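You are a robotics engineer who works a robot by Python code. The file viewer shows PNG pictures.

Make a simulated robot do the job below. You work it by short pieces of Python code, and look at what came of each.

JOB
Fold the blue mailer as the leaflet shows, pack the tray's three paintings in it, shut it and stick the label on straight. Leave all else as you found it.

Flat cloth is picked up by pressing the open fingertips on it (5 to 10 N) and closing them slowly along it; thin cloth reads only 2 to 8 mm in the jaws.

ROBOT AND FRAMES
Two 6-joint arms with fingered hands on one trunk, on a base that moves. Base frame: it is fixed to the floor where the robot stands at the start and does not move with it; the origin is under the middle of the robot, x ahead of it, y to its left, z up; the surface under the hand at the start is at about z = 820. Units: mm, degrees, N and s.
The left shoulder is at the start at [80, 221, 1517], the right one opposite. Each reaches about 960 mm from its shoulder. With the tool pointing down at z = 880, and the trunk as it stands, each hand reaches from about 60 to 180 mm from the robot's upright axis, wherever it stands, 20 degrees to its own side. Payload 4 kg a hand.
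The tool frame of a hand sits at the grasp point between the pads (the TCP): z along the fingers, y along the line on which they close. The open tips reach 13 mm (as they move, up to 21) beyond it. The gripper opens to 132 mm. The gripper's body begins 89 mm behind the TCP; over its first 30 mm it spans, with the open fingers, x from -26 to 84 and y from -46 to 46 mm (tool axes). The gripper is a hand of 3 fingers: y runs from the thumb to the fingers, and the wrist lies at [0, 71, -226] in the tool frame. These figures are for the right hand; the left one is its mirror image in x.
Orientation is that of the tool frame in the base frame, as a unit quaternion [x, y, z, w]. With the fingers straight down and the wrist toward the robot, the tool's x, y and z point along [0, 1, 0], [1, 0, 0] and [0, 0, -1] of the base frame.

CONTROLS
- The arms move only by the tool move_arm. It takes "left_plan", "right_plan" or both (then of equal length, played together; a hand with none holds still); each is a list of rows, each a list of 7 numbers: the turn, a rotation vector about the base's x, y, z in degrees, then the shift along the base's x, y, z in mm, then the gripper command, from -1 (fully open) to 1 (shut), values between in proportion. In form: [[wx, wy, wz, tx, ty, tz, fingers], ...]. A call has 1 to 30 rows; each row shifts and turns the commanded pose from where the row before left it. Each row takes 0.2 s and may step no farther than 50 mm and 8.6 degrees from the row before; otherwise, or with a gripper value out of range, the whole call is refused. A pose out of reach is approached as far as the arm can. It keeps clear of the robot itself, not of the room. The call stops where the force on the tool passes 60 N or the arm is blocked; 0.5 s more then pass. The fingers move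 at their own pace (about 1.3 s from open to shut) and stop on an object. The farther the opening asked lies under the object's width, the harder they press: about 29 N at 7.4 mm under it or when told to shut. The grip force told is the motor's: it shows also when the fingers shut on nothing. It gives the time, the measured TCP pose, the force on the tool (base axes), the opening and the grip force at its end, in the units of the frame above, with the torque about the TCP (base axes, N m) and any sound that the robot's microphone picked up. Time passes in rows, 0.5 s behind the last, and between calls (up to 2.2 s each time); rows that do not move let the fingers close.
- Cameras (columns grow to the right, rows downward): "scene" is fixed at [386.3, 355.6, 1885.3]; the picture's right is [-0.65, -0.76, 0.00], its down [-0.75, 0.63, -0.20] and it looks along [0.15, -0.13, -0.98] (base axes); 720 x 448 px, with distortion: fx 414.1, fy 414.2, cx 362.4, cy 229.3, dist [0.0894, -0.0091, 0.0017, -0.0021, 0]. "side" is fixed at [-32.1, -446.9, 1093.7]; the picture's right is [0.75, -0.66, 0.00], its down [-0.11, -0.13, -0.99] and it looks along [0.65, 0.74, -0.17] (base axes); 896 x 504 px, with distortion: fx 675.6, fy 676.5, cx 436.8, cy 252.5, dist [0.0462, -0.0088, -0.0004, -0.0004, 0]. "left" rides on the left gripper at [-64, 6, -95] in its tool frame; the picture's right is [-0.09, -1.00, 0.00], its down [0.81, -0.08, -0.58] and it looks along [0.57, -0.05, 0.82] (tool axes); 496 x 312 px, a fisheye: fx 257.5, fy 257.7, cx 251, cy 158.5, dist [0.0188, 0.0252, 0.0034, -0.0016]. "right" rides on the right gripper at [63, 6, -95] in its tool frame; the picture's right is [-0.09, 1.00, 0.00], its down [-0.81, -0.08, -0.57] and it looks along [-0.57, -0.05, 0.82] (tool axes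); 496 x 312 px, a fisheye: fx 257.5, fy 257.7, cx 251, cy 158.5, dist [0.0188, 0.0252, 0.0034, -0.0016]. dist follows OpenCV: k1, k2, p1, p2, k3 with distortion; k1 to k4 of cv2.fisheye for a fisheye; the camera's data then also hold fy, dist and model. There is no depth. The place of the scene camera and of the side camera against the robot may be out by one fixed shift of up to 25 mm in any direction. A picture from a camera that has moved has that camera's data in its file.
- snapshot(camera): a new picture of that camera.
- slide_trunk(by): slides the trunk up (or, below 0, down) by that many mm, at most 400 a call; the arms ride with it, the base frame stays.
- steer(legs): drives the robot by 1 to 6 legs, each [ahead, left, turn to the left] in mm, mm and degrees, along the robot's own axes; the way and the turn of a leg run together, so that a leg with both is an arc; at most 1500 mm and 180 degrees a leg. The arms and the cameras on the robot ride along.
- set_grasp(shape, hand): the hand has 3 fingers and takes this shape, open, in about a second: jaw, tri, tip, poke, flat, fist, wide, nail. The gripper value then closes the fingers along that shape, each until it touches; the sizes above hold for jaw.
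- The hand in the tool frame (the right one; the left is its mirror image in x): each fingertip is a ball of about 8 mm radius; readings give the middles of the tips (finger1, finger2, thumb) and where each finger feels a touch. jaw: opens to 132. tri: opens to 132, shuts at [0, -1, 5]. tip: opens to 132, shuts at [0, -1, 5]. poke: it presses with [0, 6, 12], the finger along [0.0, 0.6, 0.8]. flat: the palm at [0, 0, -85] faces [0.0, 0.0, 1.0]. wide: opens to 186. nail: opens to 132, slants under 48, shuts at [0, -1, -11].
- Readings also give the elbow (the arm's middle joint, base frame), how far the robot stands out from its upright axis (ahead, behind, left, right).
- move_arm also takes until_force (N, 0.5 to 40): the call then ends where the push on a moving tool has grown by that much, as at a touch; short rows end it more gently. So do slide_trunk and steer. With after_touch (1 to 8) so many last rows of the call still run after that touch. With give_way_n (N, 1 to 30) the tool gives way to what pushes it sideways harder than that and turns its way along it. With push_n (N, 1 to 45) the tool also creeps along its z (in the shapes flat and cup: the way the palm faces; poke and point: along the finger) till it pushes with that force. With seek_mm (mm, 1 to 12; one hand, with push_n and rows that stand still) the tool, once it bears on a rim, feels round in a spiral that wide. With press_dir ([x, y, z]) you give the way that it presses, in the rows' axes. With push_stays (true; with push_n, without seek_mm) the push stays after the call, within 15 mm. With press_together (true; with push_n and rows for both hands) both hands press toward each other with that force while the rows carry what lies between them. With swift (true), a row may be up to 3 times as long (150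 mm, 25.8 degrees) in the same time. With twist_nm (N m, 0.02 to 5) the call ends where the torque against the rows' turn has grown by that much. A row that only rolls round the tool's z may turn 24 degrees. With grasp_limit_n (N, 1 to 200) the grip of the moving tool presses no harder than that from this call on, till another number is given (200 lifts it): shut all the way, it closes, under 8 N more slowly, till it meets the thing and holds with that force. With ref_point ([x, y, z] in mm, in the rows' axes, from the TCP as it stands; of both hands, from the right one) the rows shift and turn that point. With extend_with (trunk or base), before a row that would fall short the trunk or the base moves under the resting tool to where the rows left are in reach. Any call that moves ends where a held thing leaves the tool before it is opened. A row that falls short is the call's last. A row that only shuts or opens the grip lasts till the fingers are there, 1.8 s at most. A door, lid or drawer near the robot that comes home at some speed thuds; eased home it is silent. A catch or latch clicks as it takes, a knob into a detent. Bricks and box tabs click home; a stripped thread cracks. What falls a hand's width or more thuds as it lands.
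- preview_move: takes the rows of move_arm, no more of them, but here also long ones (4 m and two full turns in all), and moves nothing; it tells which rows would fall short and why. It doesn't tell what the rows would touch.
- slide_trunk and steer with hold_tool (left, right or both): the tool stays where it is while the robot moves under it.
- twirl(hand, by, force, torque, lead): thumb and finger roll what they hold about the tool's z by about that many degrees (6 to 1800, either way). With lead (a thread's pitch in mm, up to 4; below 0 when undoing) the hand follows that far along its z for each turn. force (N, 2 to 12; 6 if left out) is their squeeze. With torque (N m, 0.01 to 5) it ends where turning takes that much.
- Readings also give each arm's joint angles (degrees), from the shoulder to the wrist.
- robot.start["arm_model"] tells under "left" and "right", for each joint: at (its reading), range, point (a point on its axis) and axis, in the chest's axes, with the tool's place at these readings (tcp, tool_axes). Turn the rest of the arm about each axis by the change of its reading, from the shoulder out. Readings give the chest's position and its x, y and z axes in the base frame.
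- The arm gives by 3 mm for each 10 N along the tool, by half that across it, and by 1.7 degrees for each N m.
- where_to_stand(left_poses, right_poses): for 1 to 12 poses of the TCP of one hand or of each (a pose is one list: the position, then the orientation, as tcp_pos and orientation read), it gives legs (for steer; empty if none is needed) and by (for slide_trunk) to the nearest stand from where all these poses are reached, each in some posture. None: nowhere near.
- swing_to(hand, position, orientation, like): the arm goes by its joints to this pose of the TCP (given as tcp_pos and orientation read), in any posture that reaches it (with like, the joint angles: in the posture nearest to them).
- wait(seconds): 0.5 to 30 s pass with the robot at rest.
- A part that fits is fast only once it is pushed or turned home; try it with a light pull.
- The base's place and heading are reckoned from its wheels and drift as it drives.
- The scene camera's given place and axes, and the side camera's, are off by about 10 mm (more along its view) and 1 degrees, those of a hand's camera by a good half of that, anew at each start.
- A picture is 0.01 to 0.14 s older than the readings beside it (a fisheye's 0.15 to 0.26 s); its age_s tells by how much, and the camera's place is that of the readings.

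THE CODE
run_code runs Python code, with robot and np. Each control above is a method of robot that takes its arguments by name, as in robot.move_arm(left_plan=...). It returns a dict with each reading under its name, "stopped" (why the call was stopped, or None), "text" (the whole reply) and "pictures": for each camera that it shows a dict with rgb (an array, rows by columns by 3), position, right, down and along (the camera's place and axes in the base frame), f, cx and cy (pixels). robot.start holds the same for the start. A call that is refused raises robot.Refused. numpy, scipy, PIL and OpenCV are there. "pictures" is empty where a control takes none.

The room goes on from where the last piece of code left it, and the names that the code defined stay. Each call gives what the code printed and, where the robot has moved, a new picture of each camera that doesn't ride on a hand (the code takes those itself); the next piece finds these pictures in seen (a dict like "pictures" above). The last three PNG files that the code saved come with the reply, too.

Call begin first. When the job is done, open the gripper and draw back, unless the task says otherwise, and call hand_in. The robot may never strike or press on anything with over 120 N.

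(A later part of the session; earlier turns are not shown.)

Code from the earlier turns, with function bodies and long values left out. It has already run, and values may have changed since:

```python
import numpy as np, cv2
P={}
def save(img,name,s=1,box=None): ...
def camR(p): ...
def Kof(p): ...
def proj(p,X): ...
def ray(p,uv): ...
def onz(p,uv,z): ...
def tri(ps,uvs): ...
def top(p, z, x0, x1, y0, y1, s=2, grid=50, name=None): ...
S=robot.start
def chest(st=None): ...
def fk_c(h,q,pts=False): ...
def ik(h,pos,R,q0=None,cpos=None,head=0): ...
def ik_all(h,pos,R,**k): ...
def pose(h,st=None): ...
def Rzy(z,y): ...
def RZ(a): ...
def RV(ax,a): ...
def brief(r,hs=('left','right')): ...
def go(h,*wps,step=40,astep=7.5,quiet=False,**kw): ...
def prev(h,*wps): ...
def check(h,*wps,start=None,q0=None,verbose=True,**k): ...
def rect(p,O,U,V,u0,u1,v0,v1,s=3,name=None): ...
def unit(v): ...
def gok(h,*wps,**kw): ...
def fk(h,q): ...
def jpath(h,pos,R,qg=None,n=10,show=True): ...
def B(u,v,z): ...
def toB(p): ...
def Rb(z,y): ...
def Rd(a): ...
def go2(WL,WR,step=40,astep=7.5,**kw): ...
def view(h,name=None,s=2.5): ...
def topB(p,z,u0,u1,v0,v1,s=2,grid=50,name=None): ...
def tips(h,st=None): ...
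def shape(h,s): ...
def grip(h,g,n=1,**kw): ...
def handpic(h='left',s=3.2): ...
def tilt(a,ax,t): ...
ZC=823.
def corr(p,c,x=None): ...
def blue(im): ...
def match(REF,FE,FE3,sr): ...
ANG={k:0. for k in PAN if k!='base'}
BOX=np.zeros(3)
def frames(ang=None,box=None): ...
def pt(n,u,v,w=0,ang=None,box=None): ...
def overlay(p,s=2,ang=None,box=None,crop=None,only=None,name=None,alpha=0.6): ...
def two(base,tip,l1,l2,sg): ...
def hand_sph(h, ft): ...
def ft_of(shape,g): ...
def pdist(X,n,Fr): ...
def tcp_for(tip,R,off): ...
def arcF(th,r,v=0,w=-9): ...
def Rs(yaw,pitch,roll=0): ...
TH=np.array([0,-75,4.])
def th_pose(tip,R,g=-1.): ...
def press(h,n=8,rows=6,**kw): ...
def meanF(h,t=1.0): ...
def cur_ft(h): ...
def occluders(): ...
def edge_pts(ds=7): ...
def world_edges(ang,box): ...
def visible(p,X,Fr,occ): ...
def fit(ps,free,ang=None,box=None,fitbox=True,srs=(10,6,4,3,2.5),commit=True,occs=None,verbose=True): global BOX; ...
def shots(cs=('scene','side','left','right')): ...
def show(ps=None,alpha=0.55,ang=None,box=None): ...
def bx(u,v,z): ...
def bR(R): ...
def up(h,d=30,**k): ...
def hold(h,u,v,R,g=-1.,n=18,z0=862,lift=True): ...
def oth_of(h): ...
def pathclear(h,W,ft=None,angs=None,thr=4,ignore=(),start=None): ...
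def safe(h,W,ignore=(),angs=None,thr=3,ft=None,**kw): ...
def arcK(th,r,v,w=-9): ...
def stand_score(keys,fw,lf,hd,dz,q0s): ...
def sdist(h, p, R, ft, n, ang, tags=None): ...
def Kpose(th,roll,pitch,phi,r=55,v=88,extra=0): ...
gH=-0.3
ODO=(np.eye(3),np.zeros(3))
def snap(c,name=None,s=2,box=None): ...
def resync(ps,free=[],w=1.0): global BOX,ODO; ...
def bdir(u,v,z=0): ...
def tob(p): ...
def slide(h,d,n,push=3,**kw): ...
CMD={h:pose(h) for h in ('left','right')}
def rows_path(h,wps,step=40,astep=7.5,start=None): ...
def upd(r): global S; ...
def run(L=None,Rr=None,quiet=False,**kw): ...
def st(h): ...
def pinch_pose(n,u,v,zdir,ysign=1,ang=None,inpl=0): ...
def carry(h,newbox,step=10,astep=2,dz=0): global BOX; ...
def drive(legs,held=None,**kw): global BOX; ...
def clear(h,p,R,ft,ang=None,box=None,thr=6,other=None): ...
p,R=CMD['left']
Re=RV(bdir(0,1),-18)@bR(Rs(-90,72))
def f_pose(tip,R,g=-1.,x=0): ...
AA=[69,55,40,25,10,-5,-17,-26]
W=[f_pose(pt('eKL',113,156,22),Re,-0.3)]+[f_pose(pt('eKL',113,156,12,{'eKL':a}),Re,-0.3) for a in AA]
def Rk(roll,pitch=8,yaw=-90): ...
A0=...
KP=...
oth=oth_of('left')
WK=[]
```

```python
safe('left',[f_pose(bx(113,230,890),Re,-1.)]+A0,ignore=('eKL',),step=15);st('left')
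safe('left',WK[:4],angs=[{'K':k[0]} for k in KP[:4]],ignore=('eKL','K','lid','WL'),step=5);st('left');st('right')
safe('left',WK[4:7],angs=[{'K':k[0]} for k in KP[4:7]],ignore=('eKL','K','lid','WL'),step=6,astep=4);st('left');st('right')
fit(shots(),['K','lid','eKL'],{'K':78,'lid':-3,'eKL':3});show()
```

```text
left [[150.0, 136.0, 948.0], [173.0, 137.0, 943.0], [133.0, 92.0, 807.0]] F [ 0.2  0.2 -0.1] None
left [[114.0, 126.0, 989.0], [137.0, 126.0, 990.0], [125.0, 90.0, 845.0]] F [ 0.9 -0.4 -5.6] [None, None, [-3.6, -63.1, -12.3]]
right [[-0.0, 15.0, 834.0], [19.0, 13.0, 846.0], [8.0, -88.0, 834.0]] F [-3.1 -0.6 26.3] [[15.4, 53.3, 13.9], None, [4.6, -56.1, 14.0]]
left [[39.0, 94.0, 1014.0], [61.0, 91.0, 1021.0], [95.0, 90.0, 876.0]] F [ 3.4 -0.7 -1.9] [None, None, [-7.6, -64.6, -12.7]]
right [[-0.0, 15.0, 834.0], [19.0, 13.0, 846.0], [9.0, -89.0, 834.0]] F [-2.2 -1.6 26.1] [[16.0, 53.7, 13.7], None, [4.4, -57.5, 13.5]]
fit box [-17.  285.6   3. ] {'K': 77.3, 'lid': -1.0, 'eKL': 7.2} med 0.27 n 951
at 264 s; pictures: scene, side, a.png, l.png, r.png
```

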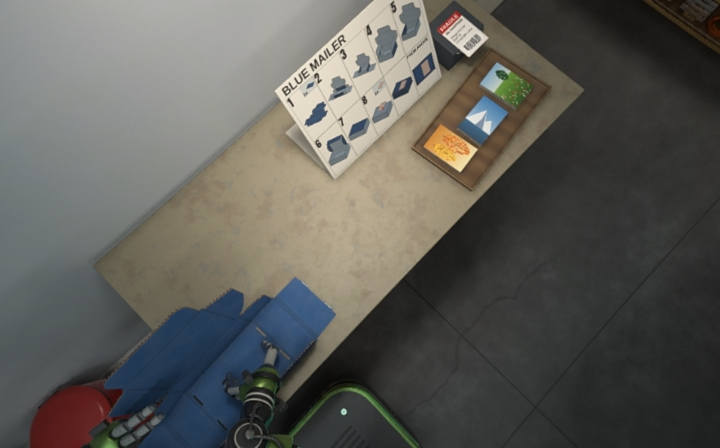

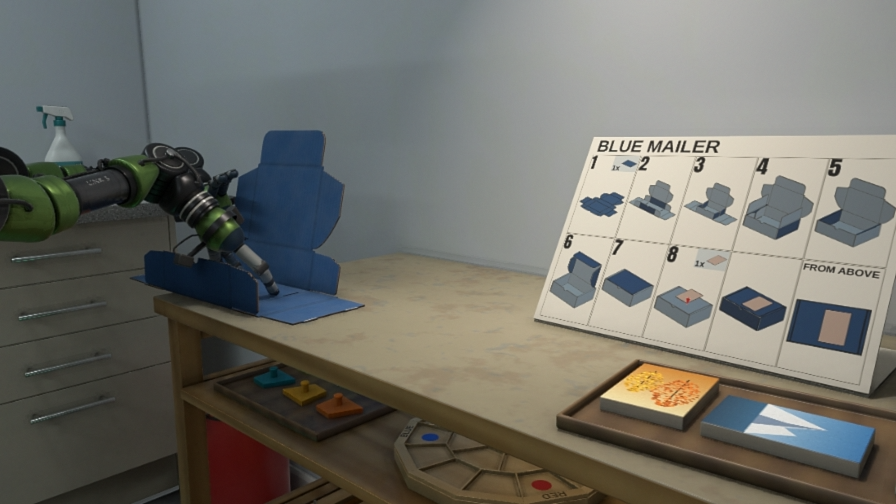

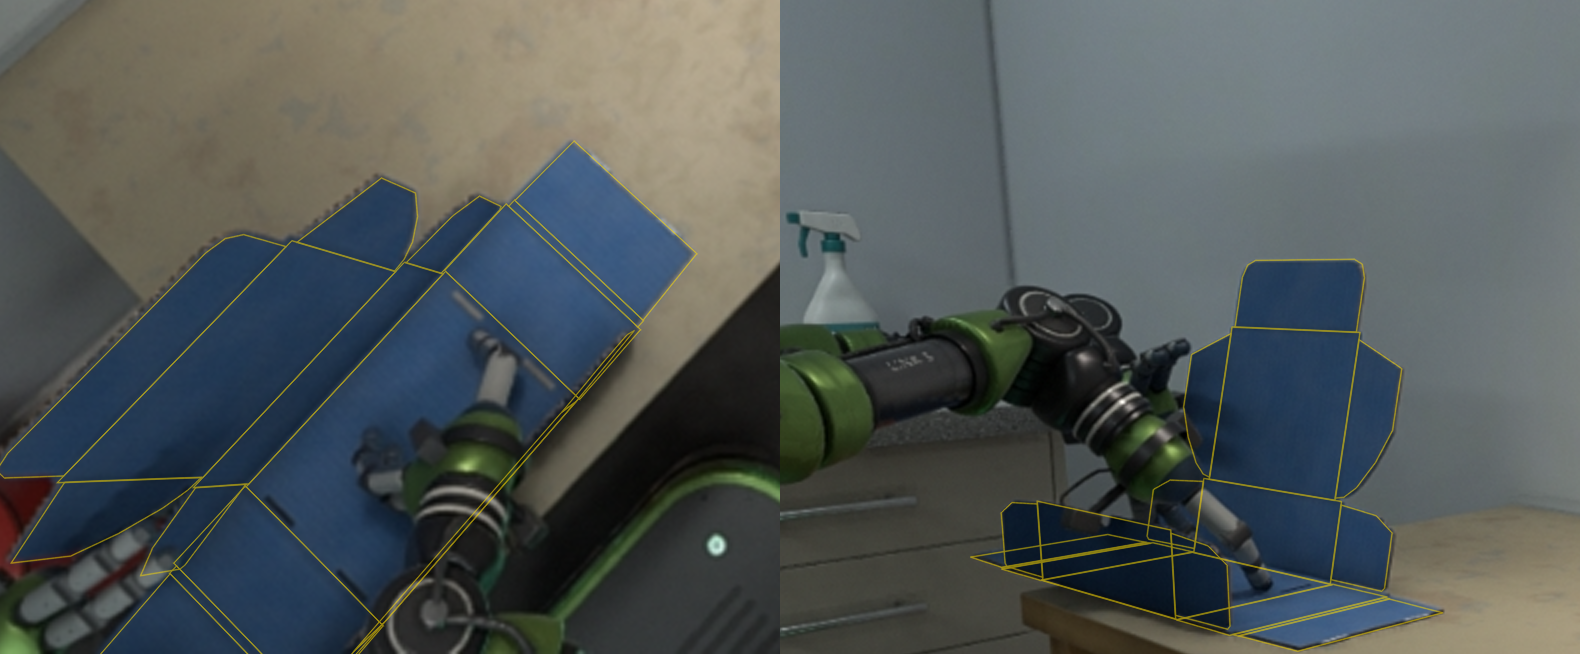

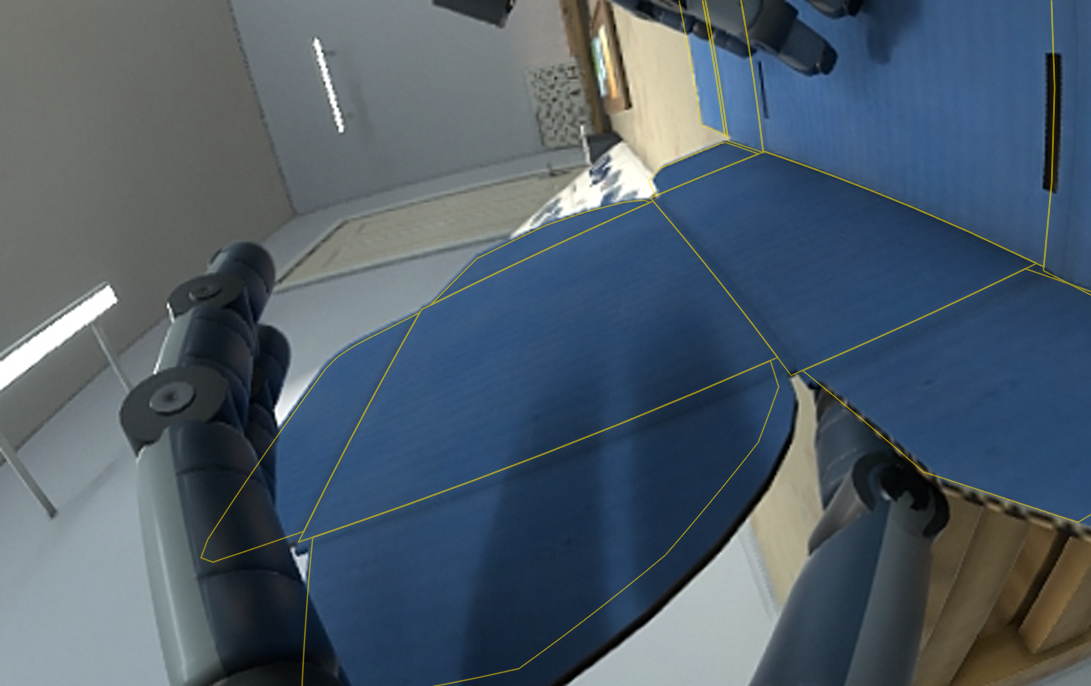

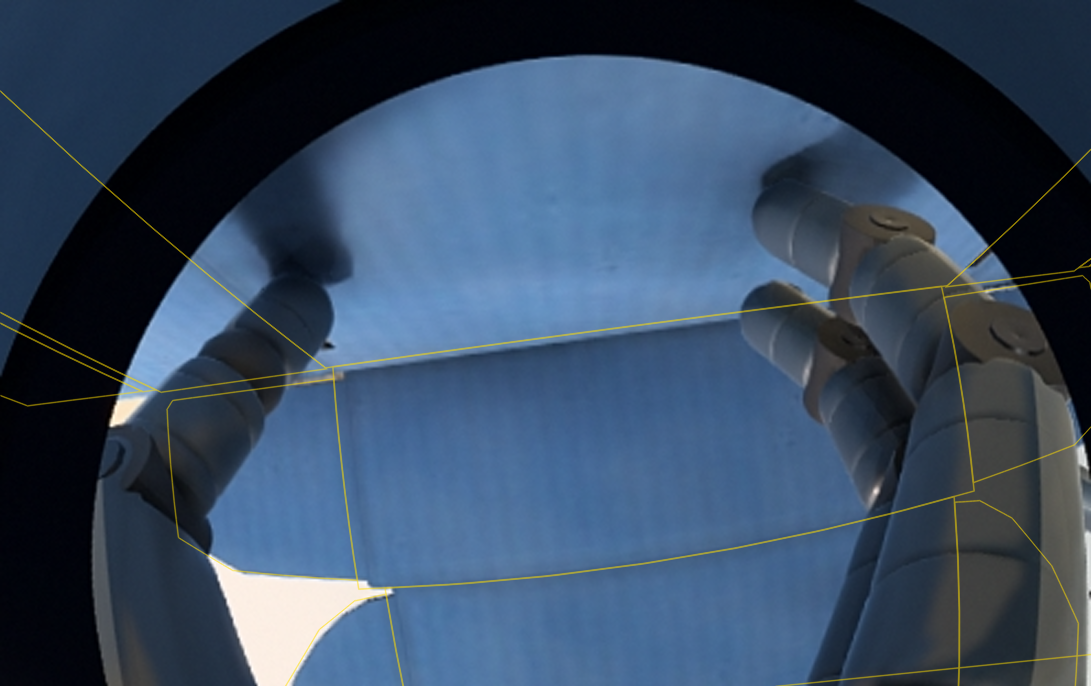

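```python
ps=[P[c] for c in ('scene','side','left','right')]
fit(ps[2:],['K','lid','eKL'])
ANG['eKL']=0;ANG['lid']=0
KP2=[(85,22,4,14),(95,32,5,15),(110,46,9,15),(120,57,14,15),(126,63,18,14),(132,68,22,13)]
WK=[]
for th,ro,pi,ph in KP2:
    w=Kpose(th,ro,pi,ph,v=86,r=54);WK.append(w)
    print(th,tob(w[0]+w[1]@TH),clear('left',w[0],w[1],ft_of('jaw',-1),{'K':th},thr=9,other=oth))
check('left',*WK);
```

```text
fit box [-17.9 288.2   2.8] {'K': 77.7, 'lid': -1.3, 'eKL': 8.1} med 0.24 n 231
85 [ 89.6  86.  875. ] {'K:t2': 2.0, 'K:t3': -0.0, 'eKL:t1': 2.0, 'eKL:t2': 1.0, 'eKL:t3': 2.0, 'WL:f1': 8.0, 'WL:t2': 9.0}
95 [ 80.1  86.  876.6] {'K:t2': 3.0, 'K:t3': -0.0, 'eKL:t1': 3.0, 'eKL:t2': 1.0, 'eKL:t3': 2.0, 'WL:f1': 7.0, 'WL:t2': 9.0}
110 [ 65.9  86.  875.8] {'K:t2': 2.0, 'K:t3': 0.0, 'lid:t3': 8.0, 'eKL:t1': 2.0, 'eKL:t2': 0.0, 'eKL:t3': 1.0, 'WL:f1': 5.0, 'WL:t2': 7.0, 'WL:t3': 8.0}
120 [ 56.7  86.  873.2] {'K:t2': 0.0, 'K:t3': 0.0, 'lid:t2': 8.0, 'lid:t3': 7.0, 'eKL:t1': 2.0, 'eKL:t2': -1.0, 'eKL:t3': 0.0, 'WL:t1': 6.0, 'WL:t2': 4.0, 'WL:t3': 6.0, 'WL:body': 6.0}
126 [ 52.8  86.  871.9] {'K:t2': -0.0, 'K:t3': 1.0, 'lid:t2': 7.0, 'lid:t3': 6.0, 'eFL:cam': -3.0, 'eKL:t1': 4.0, 'eKL:t2': -1.0, 'eKL:t3': 1.0, 'WL:t1': 1.0, 'WL:t2': 3.0, 'WL:t3': 5.0, 'WL:body': 1.0}
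132 [ 48.8  86.  870.2] {'K:t2': -0.0, 'K:t3': 1.0, 'lid:t2': 6.0, 'lid:t3': 6.0, 'eFL:cam': -16.0, 'eKL:t1': 6.0, 'eKL:t2': -1.0, 'eKL:t3': 1.0, 'WL:t1': -4.0, 'WL:t2': 1.0, 'WL:t3': 4.0, 'WL:body': -4.0}
left maxerr 0.0 at 4/9 min [ -21.  -22.   89.   27.  -85. -126.] max [  -3.    8.  111.   50.  -26. -107.] end [ -21.  -22.  111.   27.  -26. -117.] jump 13.0
at 264 s; pictures: none, as the robot has not moved
```

```python
best=[]
for ro in (50,54,58,62,66):
  for pi in (0,4,8,12):
    for ph in (6,11,16):
        w=Kpose(132,ro,pi,ph,v=91,r=56);c=clear('left',w[0],w[1],ft_of('jaw',-1),{'K':132},thr=15,other=oth)
        c2={k:v for k,v in c.items() if k.split(':')[1] not in ('t2','t3')}
        m=min(list(c2.values())+[c.get('eKL:t2',9)+5]);best.append((m,ro,pi,ph,c2))
for b in sorted(best,key=lambda b:-b[0])[:6]: print(b)
```

```text
(3.0, 66, 0, 16, {'eKL:t1': 6.0, 'WL:f1': 3.0, 'WL:f2': 10.0})
(3.0, 66, 4, 16, {'eKL:t1': 5.0, 'WL:f1': 3.0, 'WL:f2': 14.0})
(3.0, 66, 8, 16, {'eKL:t1': 5.0, 'WL:f1': 3.0, 'WL:t1': 14.0})
(3.0, 66, 12, 16, {'eFL:cam': 10.0, 'eKL:t1': 6.0, 'WL:f1': 3.0, 'WL:t1': 11.0, 'WL:body': 11.0})
(2.0, 66, 0, 11, {'eKL:t1': 2.0, 'IL:cam': 12.0, 'WL:f1': 8.0})
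(2.0, 66, 8, 11, {'eFL:cam': 10.0, 'eKL:t1': 2.0, 'WL:f1': 8.0, 'WL:t1': 12.0})
at 264 s; pictures: none, as the robot has not moved
```

```python
KP2=[(85,22,3,14),(95,33,4,14),(110,48,4,14),(120,57,5,14),(126,63,5,14),(132,68,5,14)]
WK=[Kpose(*k,v=90,r=56) for k in KP2]
AK=[{'K':k[0]} for k in KP2]
print(pathclear('left',WK,angs=AK,thr=5,ignore=('K','eKL','lid')))
safe('left',WK[:3],angs=AK[:3],ignore=('eKL','K','lid','WL'),step=6,astep=4);st('left')
safe('left',WK[3:],angs=AK[3:],ignore=('eKL','K','lid','WL'),step=4,astep=3);st('left');st('right')
fit(shots(),['K','lid','eKL','T'],{'K':128,'lid':-8,'eKL':0});show()
```

```text
{'WL:f1': (-11.0, 2), 'WL:f2': (-8.0, 2), 'WL:f3': (3.0, 2)}
left [[-53.0, 98.0, 969.0], [-38.0, 93.0, 987.0], [66.0, 90.0, 879.0]] F [3.8 0.4 0.4] [None, None, [-6.4, -71.0, 5.9]]
left [[-97.0, 94.0, 916.0], [-90.0, 89.0, 938.0], [46.0, 89.0, 874.0]] F [4.5 0.9 3.3] [None, None, [-5.8, -65.0, -12.8]]
right [[2.0, 14.0, 834.0], [22.0, 13.0, 846.0], [12.0, -90.0, 834.0]] F [-0.8 -1.7 26.2] [[16.0, 53.6, 13.9], None, [5.6, -57.4, 13.3]]
fit box [-14.7 287.4   2.6] {'K': 124.7, 'lid': 0.2, 'eKL': 9.6, 'T': -7.1} med 0.28 n 776
at 271 s; pictures: scene, side, a.png, l.png, r.png
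```

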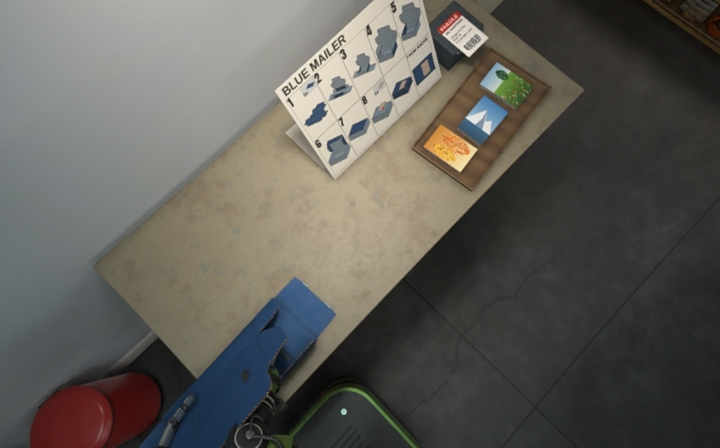

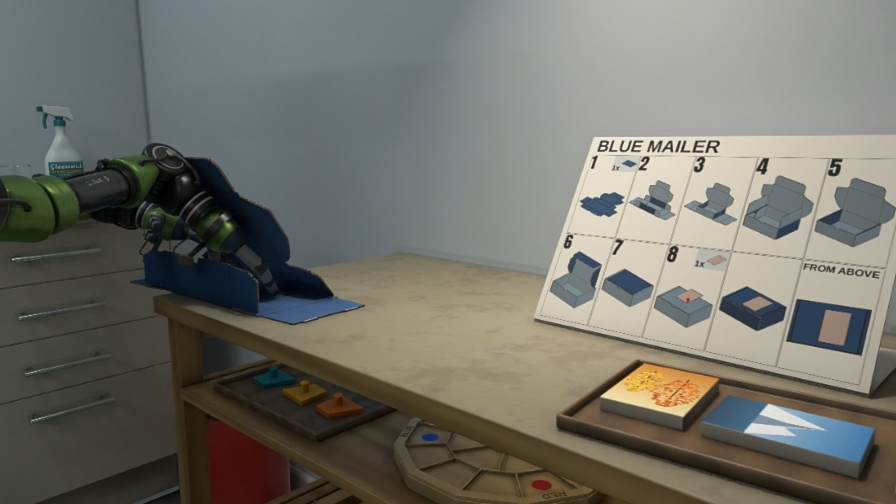

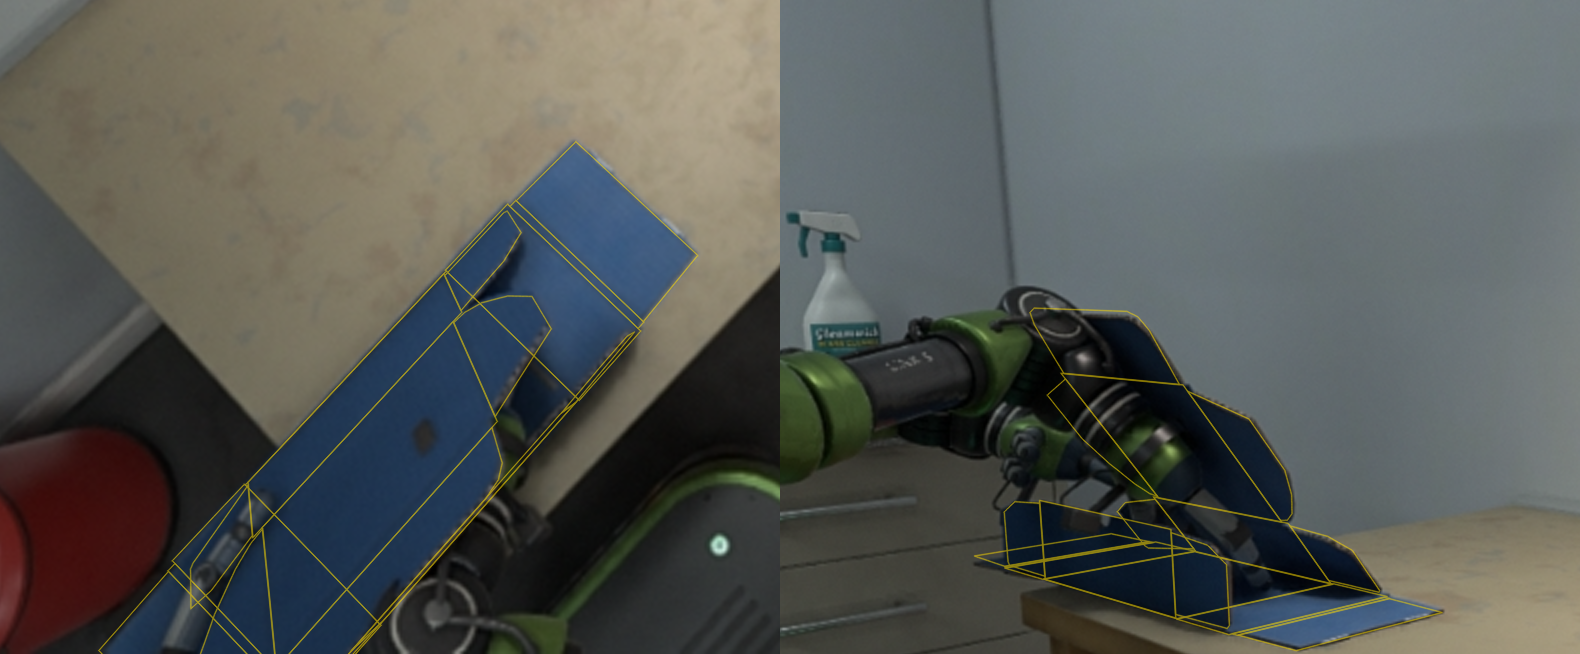

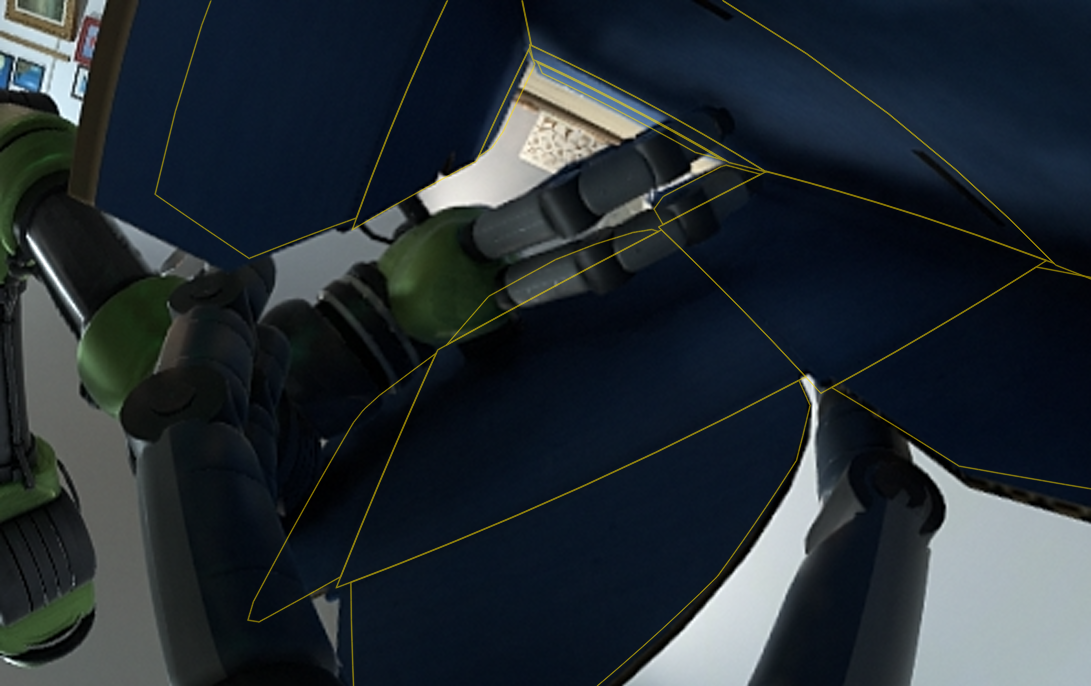

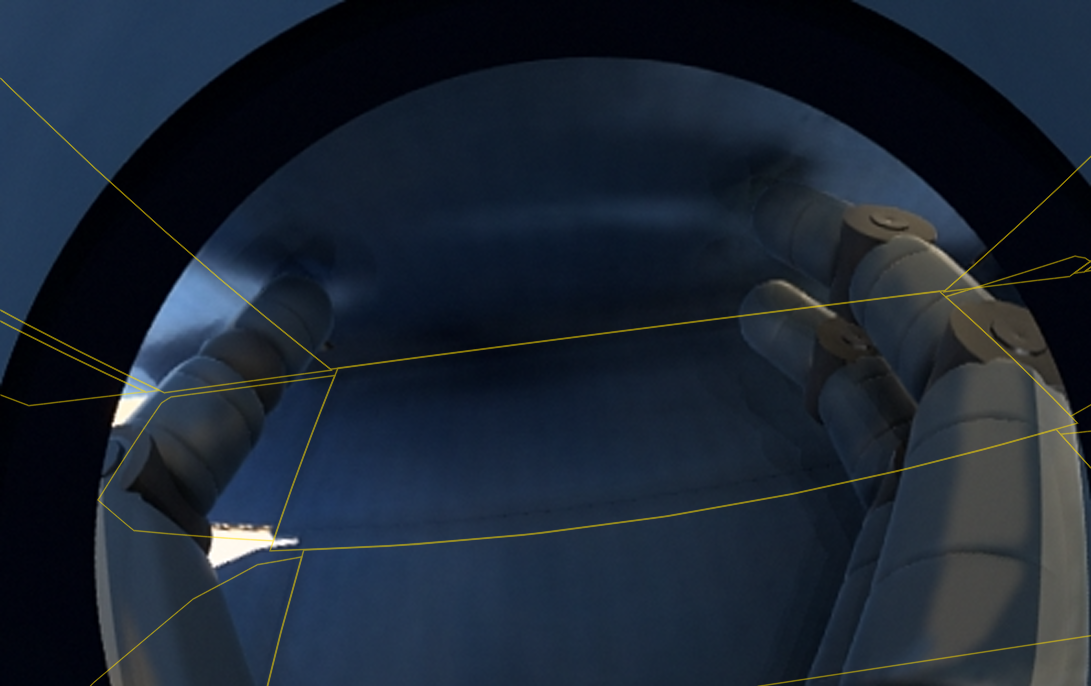

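```python
fit([P['right'],P['side']],['K','lid','T'],{'K':128,'lid':-4},commit=False)
ANG.update(eKL=0,lid=0,T=0)
KB=[(120,57,5,14),(108,46,4,14),(95,33,4,14),(84,24,3,14),(74,20,3,14)]
gok('left',*[Kpose(*k,v=90,r=56) for k in KB],step=6,astep=4,quiet=True);st('left')
fit(shots(),['K','lid','eKL','T'],{'K':86});show()
```

```text
fit box [-15.4 286.7   3.7] {'K': 128.5, 'lid': -5.2, 'T': 0.9} med 0.26 n 313
left [[40.0, 104.0, 1010.0], [61.0, 100.0, 1018.0], [100.0, 89.0, 874.0]] F [0.7 0.4 0.5] None
fit box [-16.5 285.4   3.1] {'K': 83.3, 'lid': -1.1, 'eKL': 2.9, 'T': -2.6} med 0.25 n 932
at 276 s; pictures: scene, side, a.png, l.png, r.png
```

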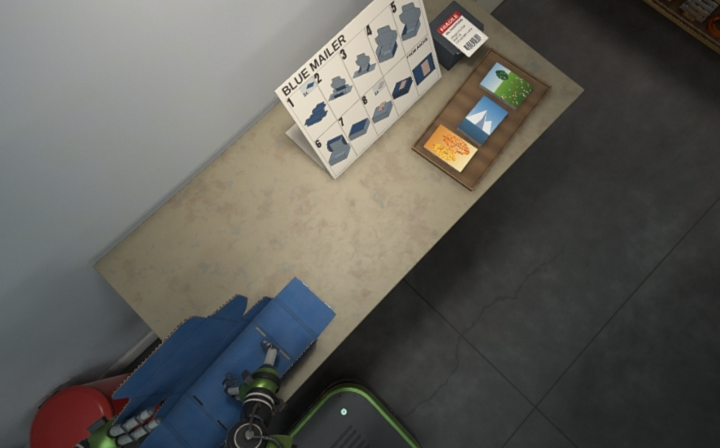

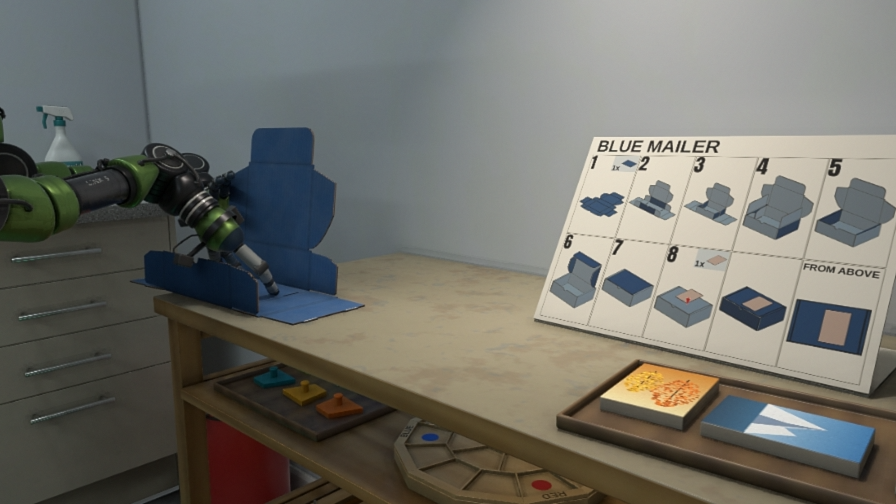

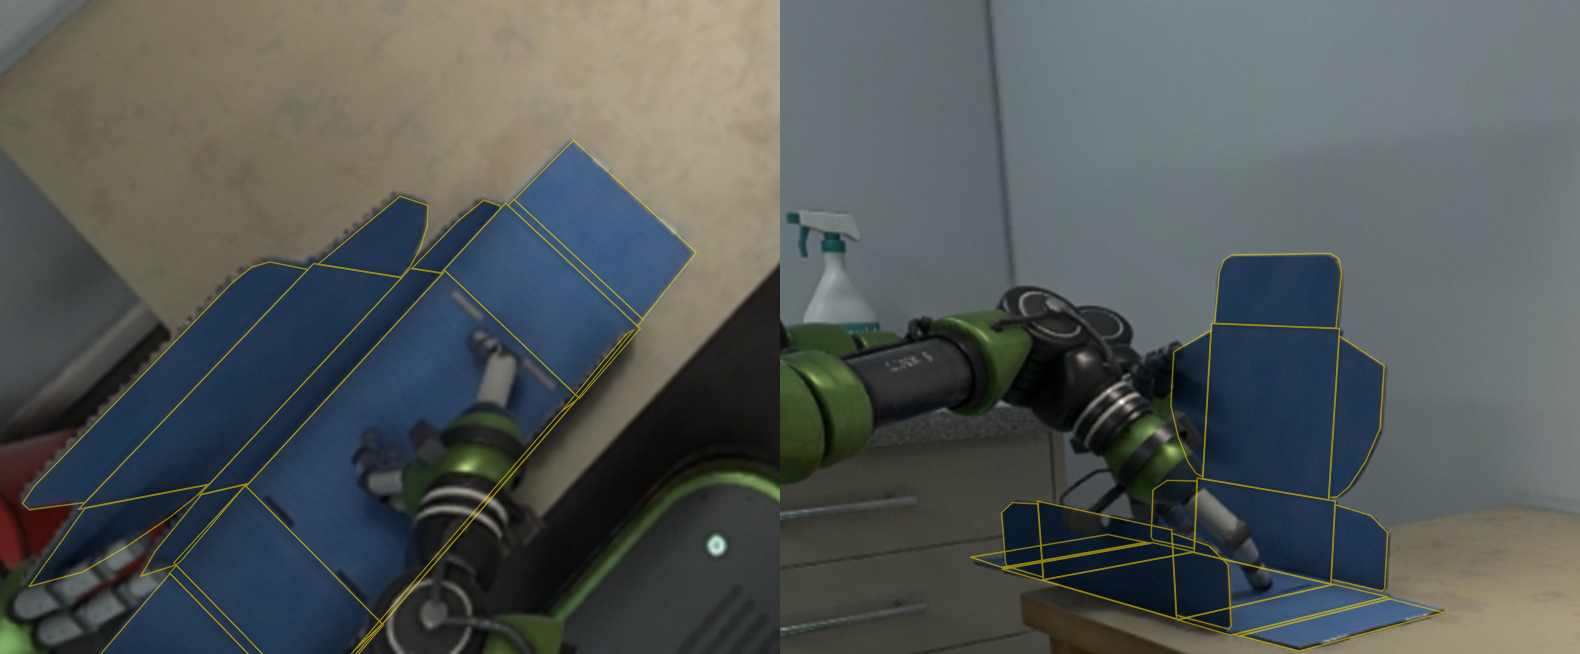

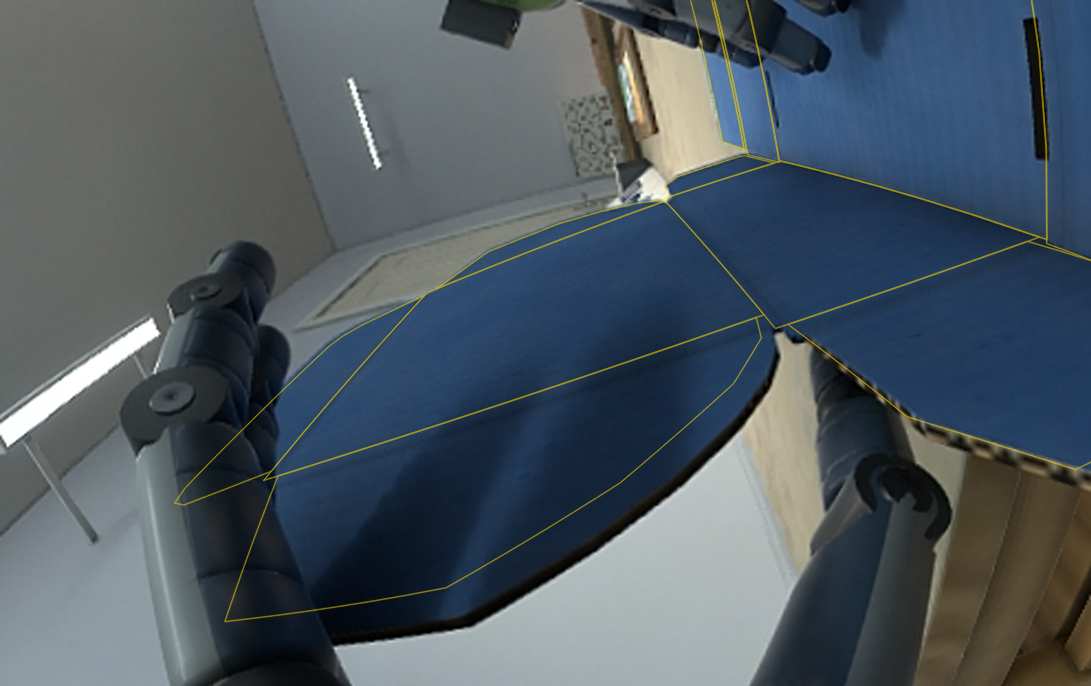

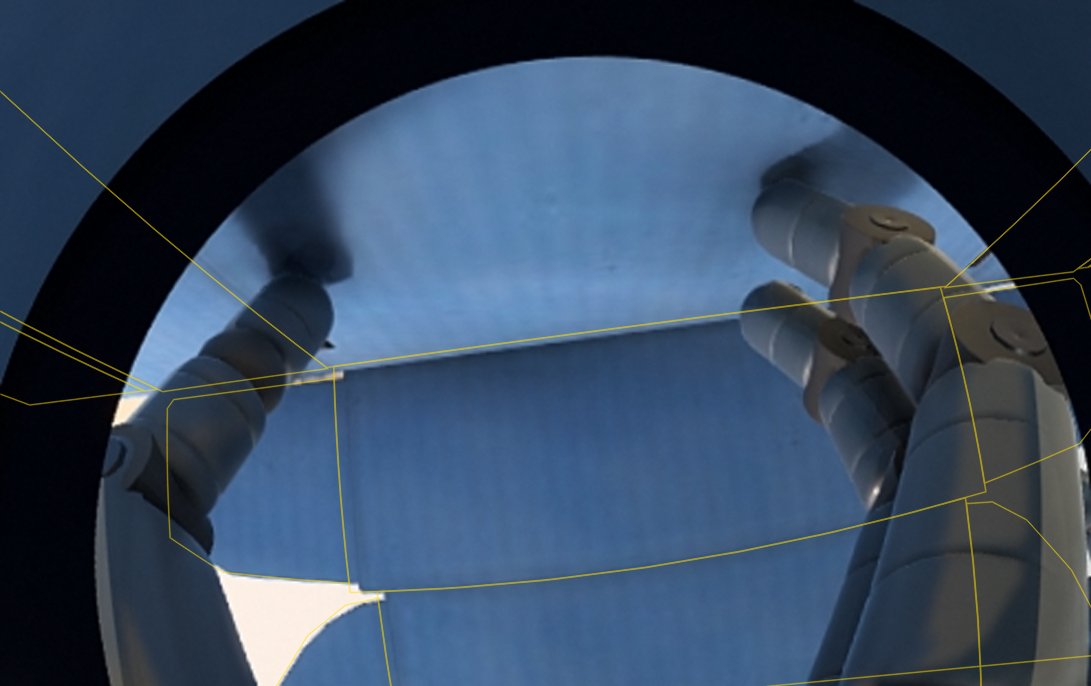

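```python
ps=[P[c] for c in ('scene','side','left','right')]
BOX[1]=289.5;fit(ps[2:],['K','lid','eKL'],srs=(4,3,2.5))
bh=BOX.copy();_,bf=fit(ps[:2],['K','lid'],commit=False)
def setodo(bf,bh):
    global ODO
    Rr=RZ(bh[2]-bf[2]);t=B(bh[0],bh[1],0)-Rr@B(bf[0],bf[1],0);ODO=(Rr@ODO[0],Rr@ODO[1]+t)
setodo(bf,bh)
ANG.update(eKL=0,lid=0,T=0)
KP2=[(85,22,3,14),(95,33,4,14),(110,48,4,14),(120,57,5,14),(126,63,5,14),(132,68,5,14),(138,71,6,15)]
WK=[Kpose(*k,v=87,r=56) for k in KP2]
print(clear('left',*WK[-1][:2],ft_of('jaw',-1),{'K':136,'lid':-13},thr=9,other=oth))
gok('left',*WK,step=5,astep=4,quiet=True);st('left')
fit([snap('right'),snap('side')],['K','lid','T'],{'K':134,'lid':-12},commit=False,fitbox=False)
gok('left',*[Kpose(*k,v=88,r=56) for k in [(130,66,5,14)]+KB],step=6,astep=4,quiet=True);st('left')
fit(shots(),['K','lid','eKL','T'],{'K':88});
```

```text
fit box [-17.  286.9   2.8] {'K': 81.9, 'lid': 1.0, 'eKL': 8.3} med 0.25 n 220
fit box [-15.3 286.3   3.2] {'K': 81.5, 'lid': 1.2} med 0.25 n 707
{'K:t2': 1.0, 'K:t3': -2.0, 'lid:t3': 6.0, 'eKL:t1': 3.0, 'eKL:t2': -1.0, 'eKL:t3': -0.0, 'WL:t2': 5.0, 'WL:t3': 6.0}
left [[-102.0, 88.0, 900.0], [-96.0, 83.0, 922.0], [46.0, 87.0, 867.0]] F [7.1 2.  4.6] [None, None, [-6.8, -64.8, -15.8]]
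fit box [-17.  286.9   2.8] {'K': 132.8, 'lid': -11.6, 'T': 1.2} med 0.25 n 302
left [[39.0, 103.0, 1006.0], [60.0, 99.0, 1015.0], [100.0, 89.0, 872.0]] F [ 0.5 -0.1 -0.7] None
fit box [-16.9 287.    3. ] {'K': 84.1, 'lid': -1.1, 'eKL': 1.7, 'T': -1.6} med 0.23 n 928
at 287 s; pictures: scene, side
```

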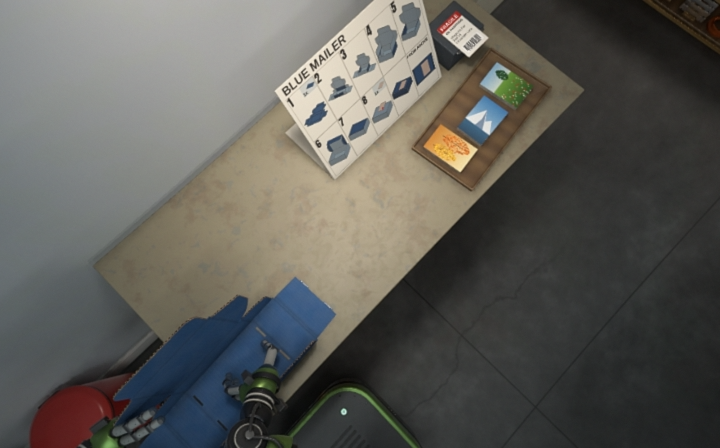

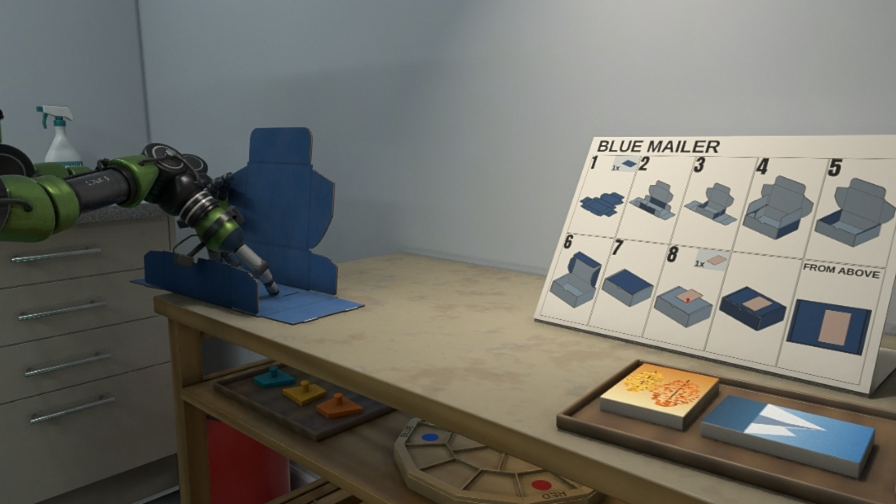

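```python
ANG.update(eKL=0,lid=0,T=0)
RHk=RV(bdir(1,0),3.5)@RV(bdir(0,1),-33)@bR(Rd(90))
pHk=bx(-9,-42,ZC+9)-RHk@[6,0,4.5]
print(clear('right',pHk,RHk,ft_of('jaw',gH),{'K':136},thr=10))
p,R=pose('right');go('right',(p+[0,0,12],R),step=4,quiet=True)
gok('right',(pHk+[0,0,8],RHk,gH),step=5,quiet=True)
press('right',22,rows=8,press_dir=[0,0,-1],quiet=True);st('right')
fit(shots(),['K','F'])
oth=oth_of('left')
KP2=[(85,22,3,14),(95,33,4,14),(110,48,4,14),(120,57,5,14),(126,63,5,14),(132,68,5,14),(138,70,6,16)]
WK=[Kpose(*k,v=85,r=56) for k in KP2]
print(clear('left',*WK[-1][:2],ft_of('jaw',-1),{'K':136,'lid':-8},thr=9,other=oth))
gok('left',*WK,step=5,astep=4,quiet=True);st('left');print(meanF('left'))
fit(shots()[1:],['K','lid','T'],{'K':134,'lid':-8},fitbox=False);show()
```

```text
{'base:f3': 1.0, 'base:t3': 2.0, 'F:f1': 6.0, 'lid:f1': 1.0, 'lid:body': -23.0, 'lid:wrist': -22.0, 'T:body': -27.0, 'T:wrist': -43.0, 'SR:t3': 9.0, 'WR:body': 6.0, 'table:f3': 3.0, 'table:t3': 4.0}
right [[-15.0, 10.0, 830.0], [5.0, 9.0, 843.0], [-5.0, -94.0, 833.0]] F [-3.8 -2.3 23. ] [[16.1, 52.5, 13.6], None, [5.2, -57.2, 13.2]]
fit box [-18.  286.    2.8] {'K': 83.1, 'F': 91.2} med 0.25 n 962
{'K:t2': 1.0, 'K:t3': -2.0, 'lid:t2': 8.0, 'lid:t3': 6.0, 'eKL:t1': 4.0, 'eKL:t2': -0.0, 'eKL:t3': 0.0, 'WL:t2': 5.0, 'WL:t3': 6.0}
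left [[-101.0, 88.0, 906.0], [-95.0, 83.0, 928.0], [45.0, 86.0, 869.0]] F [ 5.3 -0.6  3.4] [None, None, [-6.2, -73.1, 3.9]]
[ 5.8 -0.2  2.5]
fit box [-18.  286.    2.8] {'K': 133.5, 'lid': -8.3, 'T': -1.7} med 0.26 n 478
at 299 s; pictures: scene, side, a.png, l.png, r.png
```

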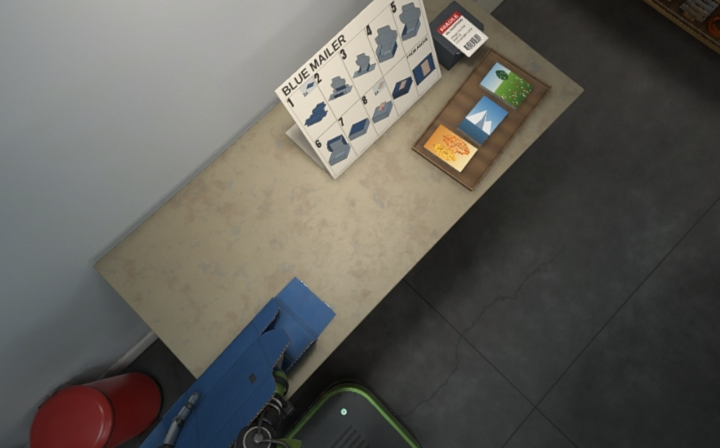

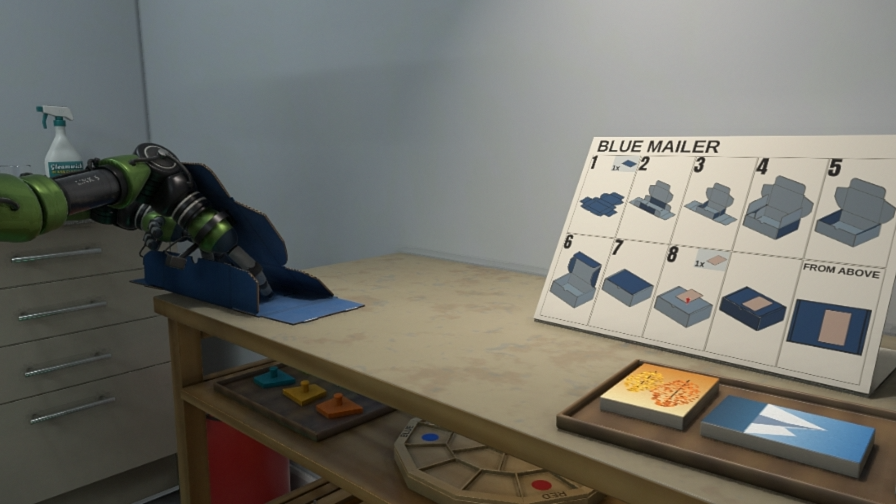

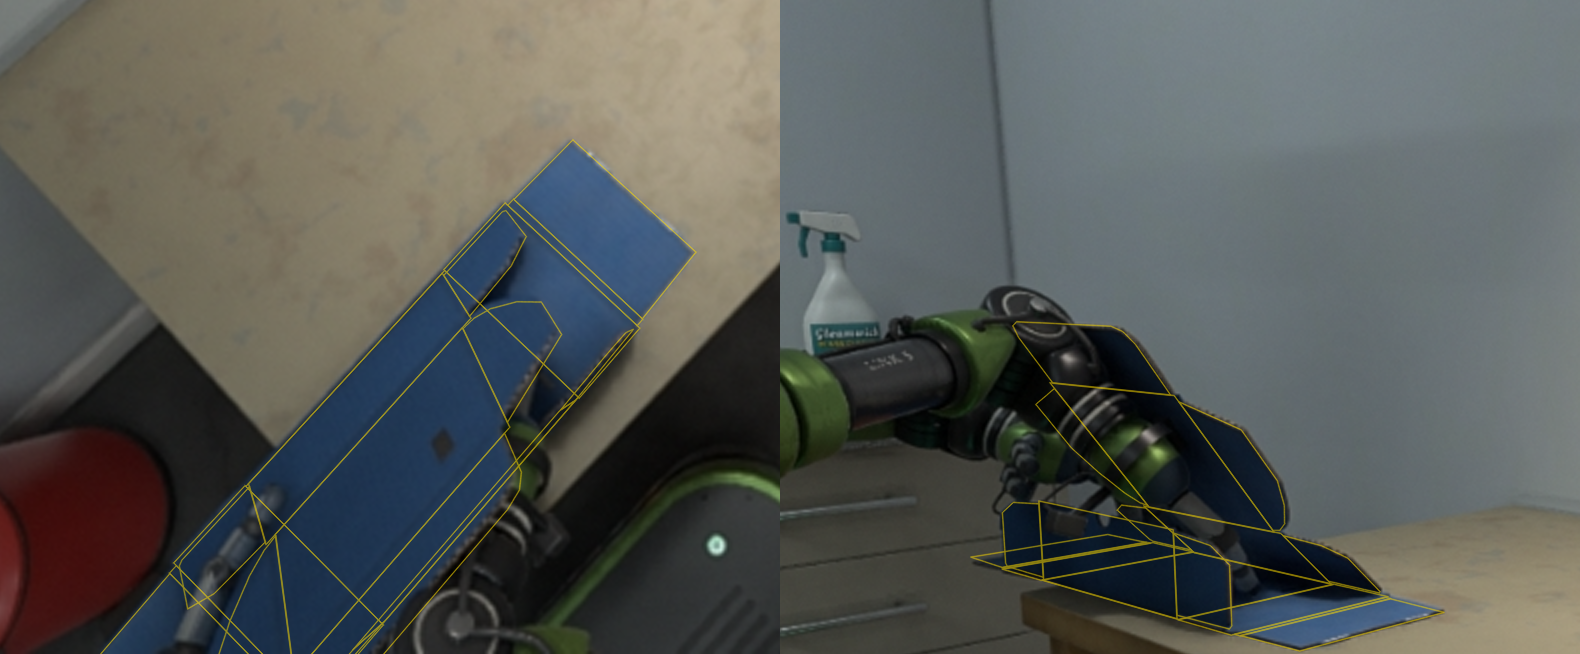

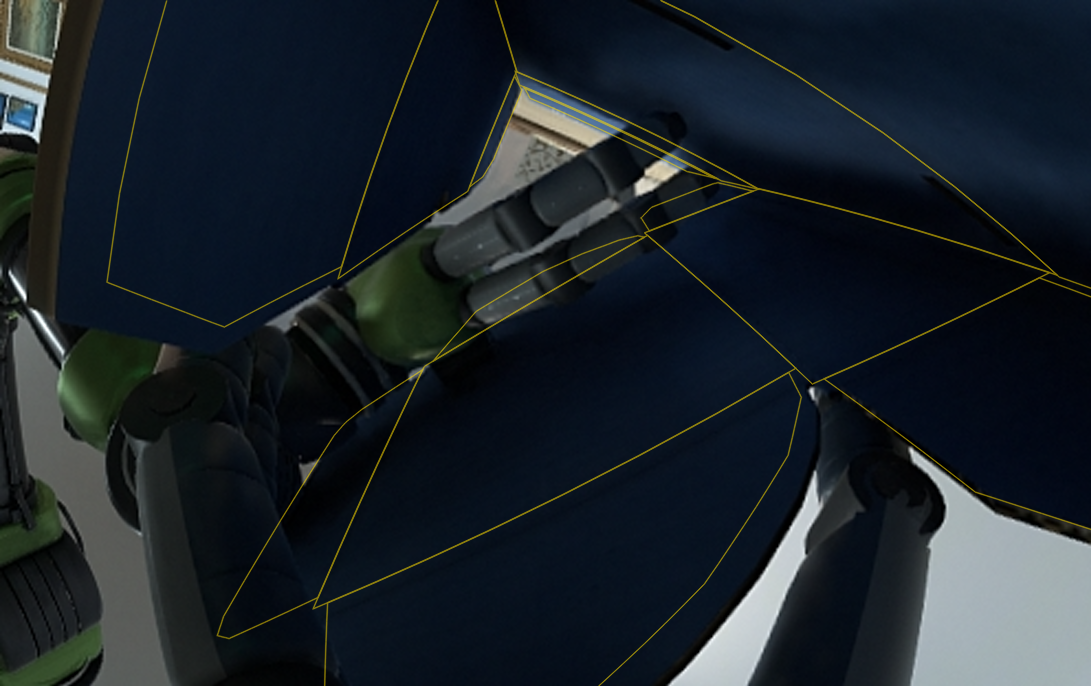

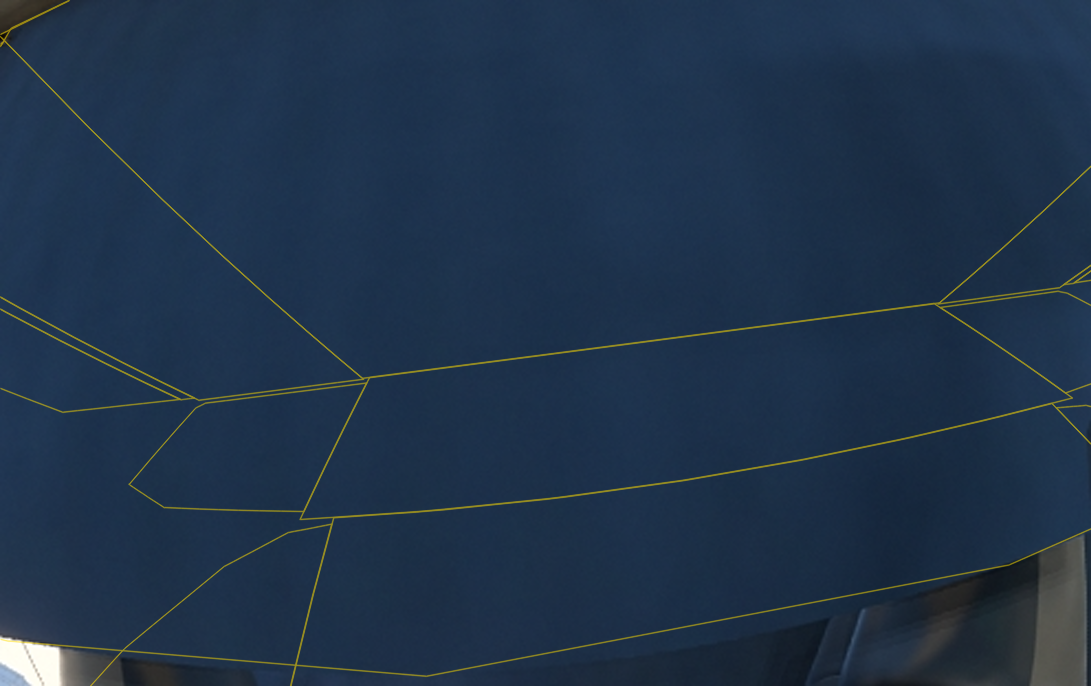

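```python
ANG.update(eKL=0,lid=0,T=0)
gok('left',Kpose(142.5,72,7,16,v=85,r=56),step=2,astep=2,quiet=True);print(meanF('left'),S.get('left_touch'))
gok('left',*[Kpose(*k,v=88,r=56) for k in [(130,66,5,14)]+KB],step=6,astep=4,quiet=True);st('left')
fit(shots(),['K','lid','eKL','T'],{'K':88});
```

```text
[7.  0.5 5.2] [None, None, [-6.2, -71.7, 5.3]]
left [[39.0, 104.0, 1010.0], [61.0, 100.0, 1019.0], [99.0, 90.0, 874.0]] F [-1.1 -0.3  0.3] [None, [18.5, 41.0, -64.8], None]
fit box [-17.9 285.8   3.2] {'K': 83.9, 'lid': -0.4, 'eKL': -2.8, 'T': -5.0} med 0.23 n 965
at 307 s; pictures: scene, side
```

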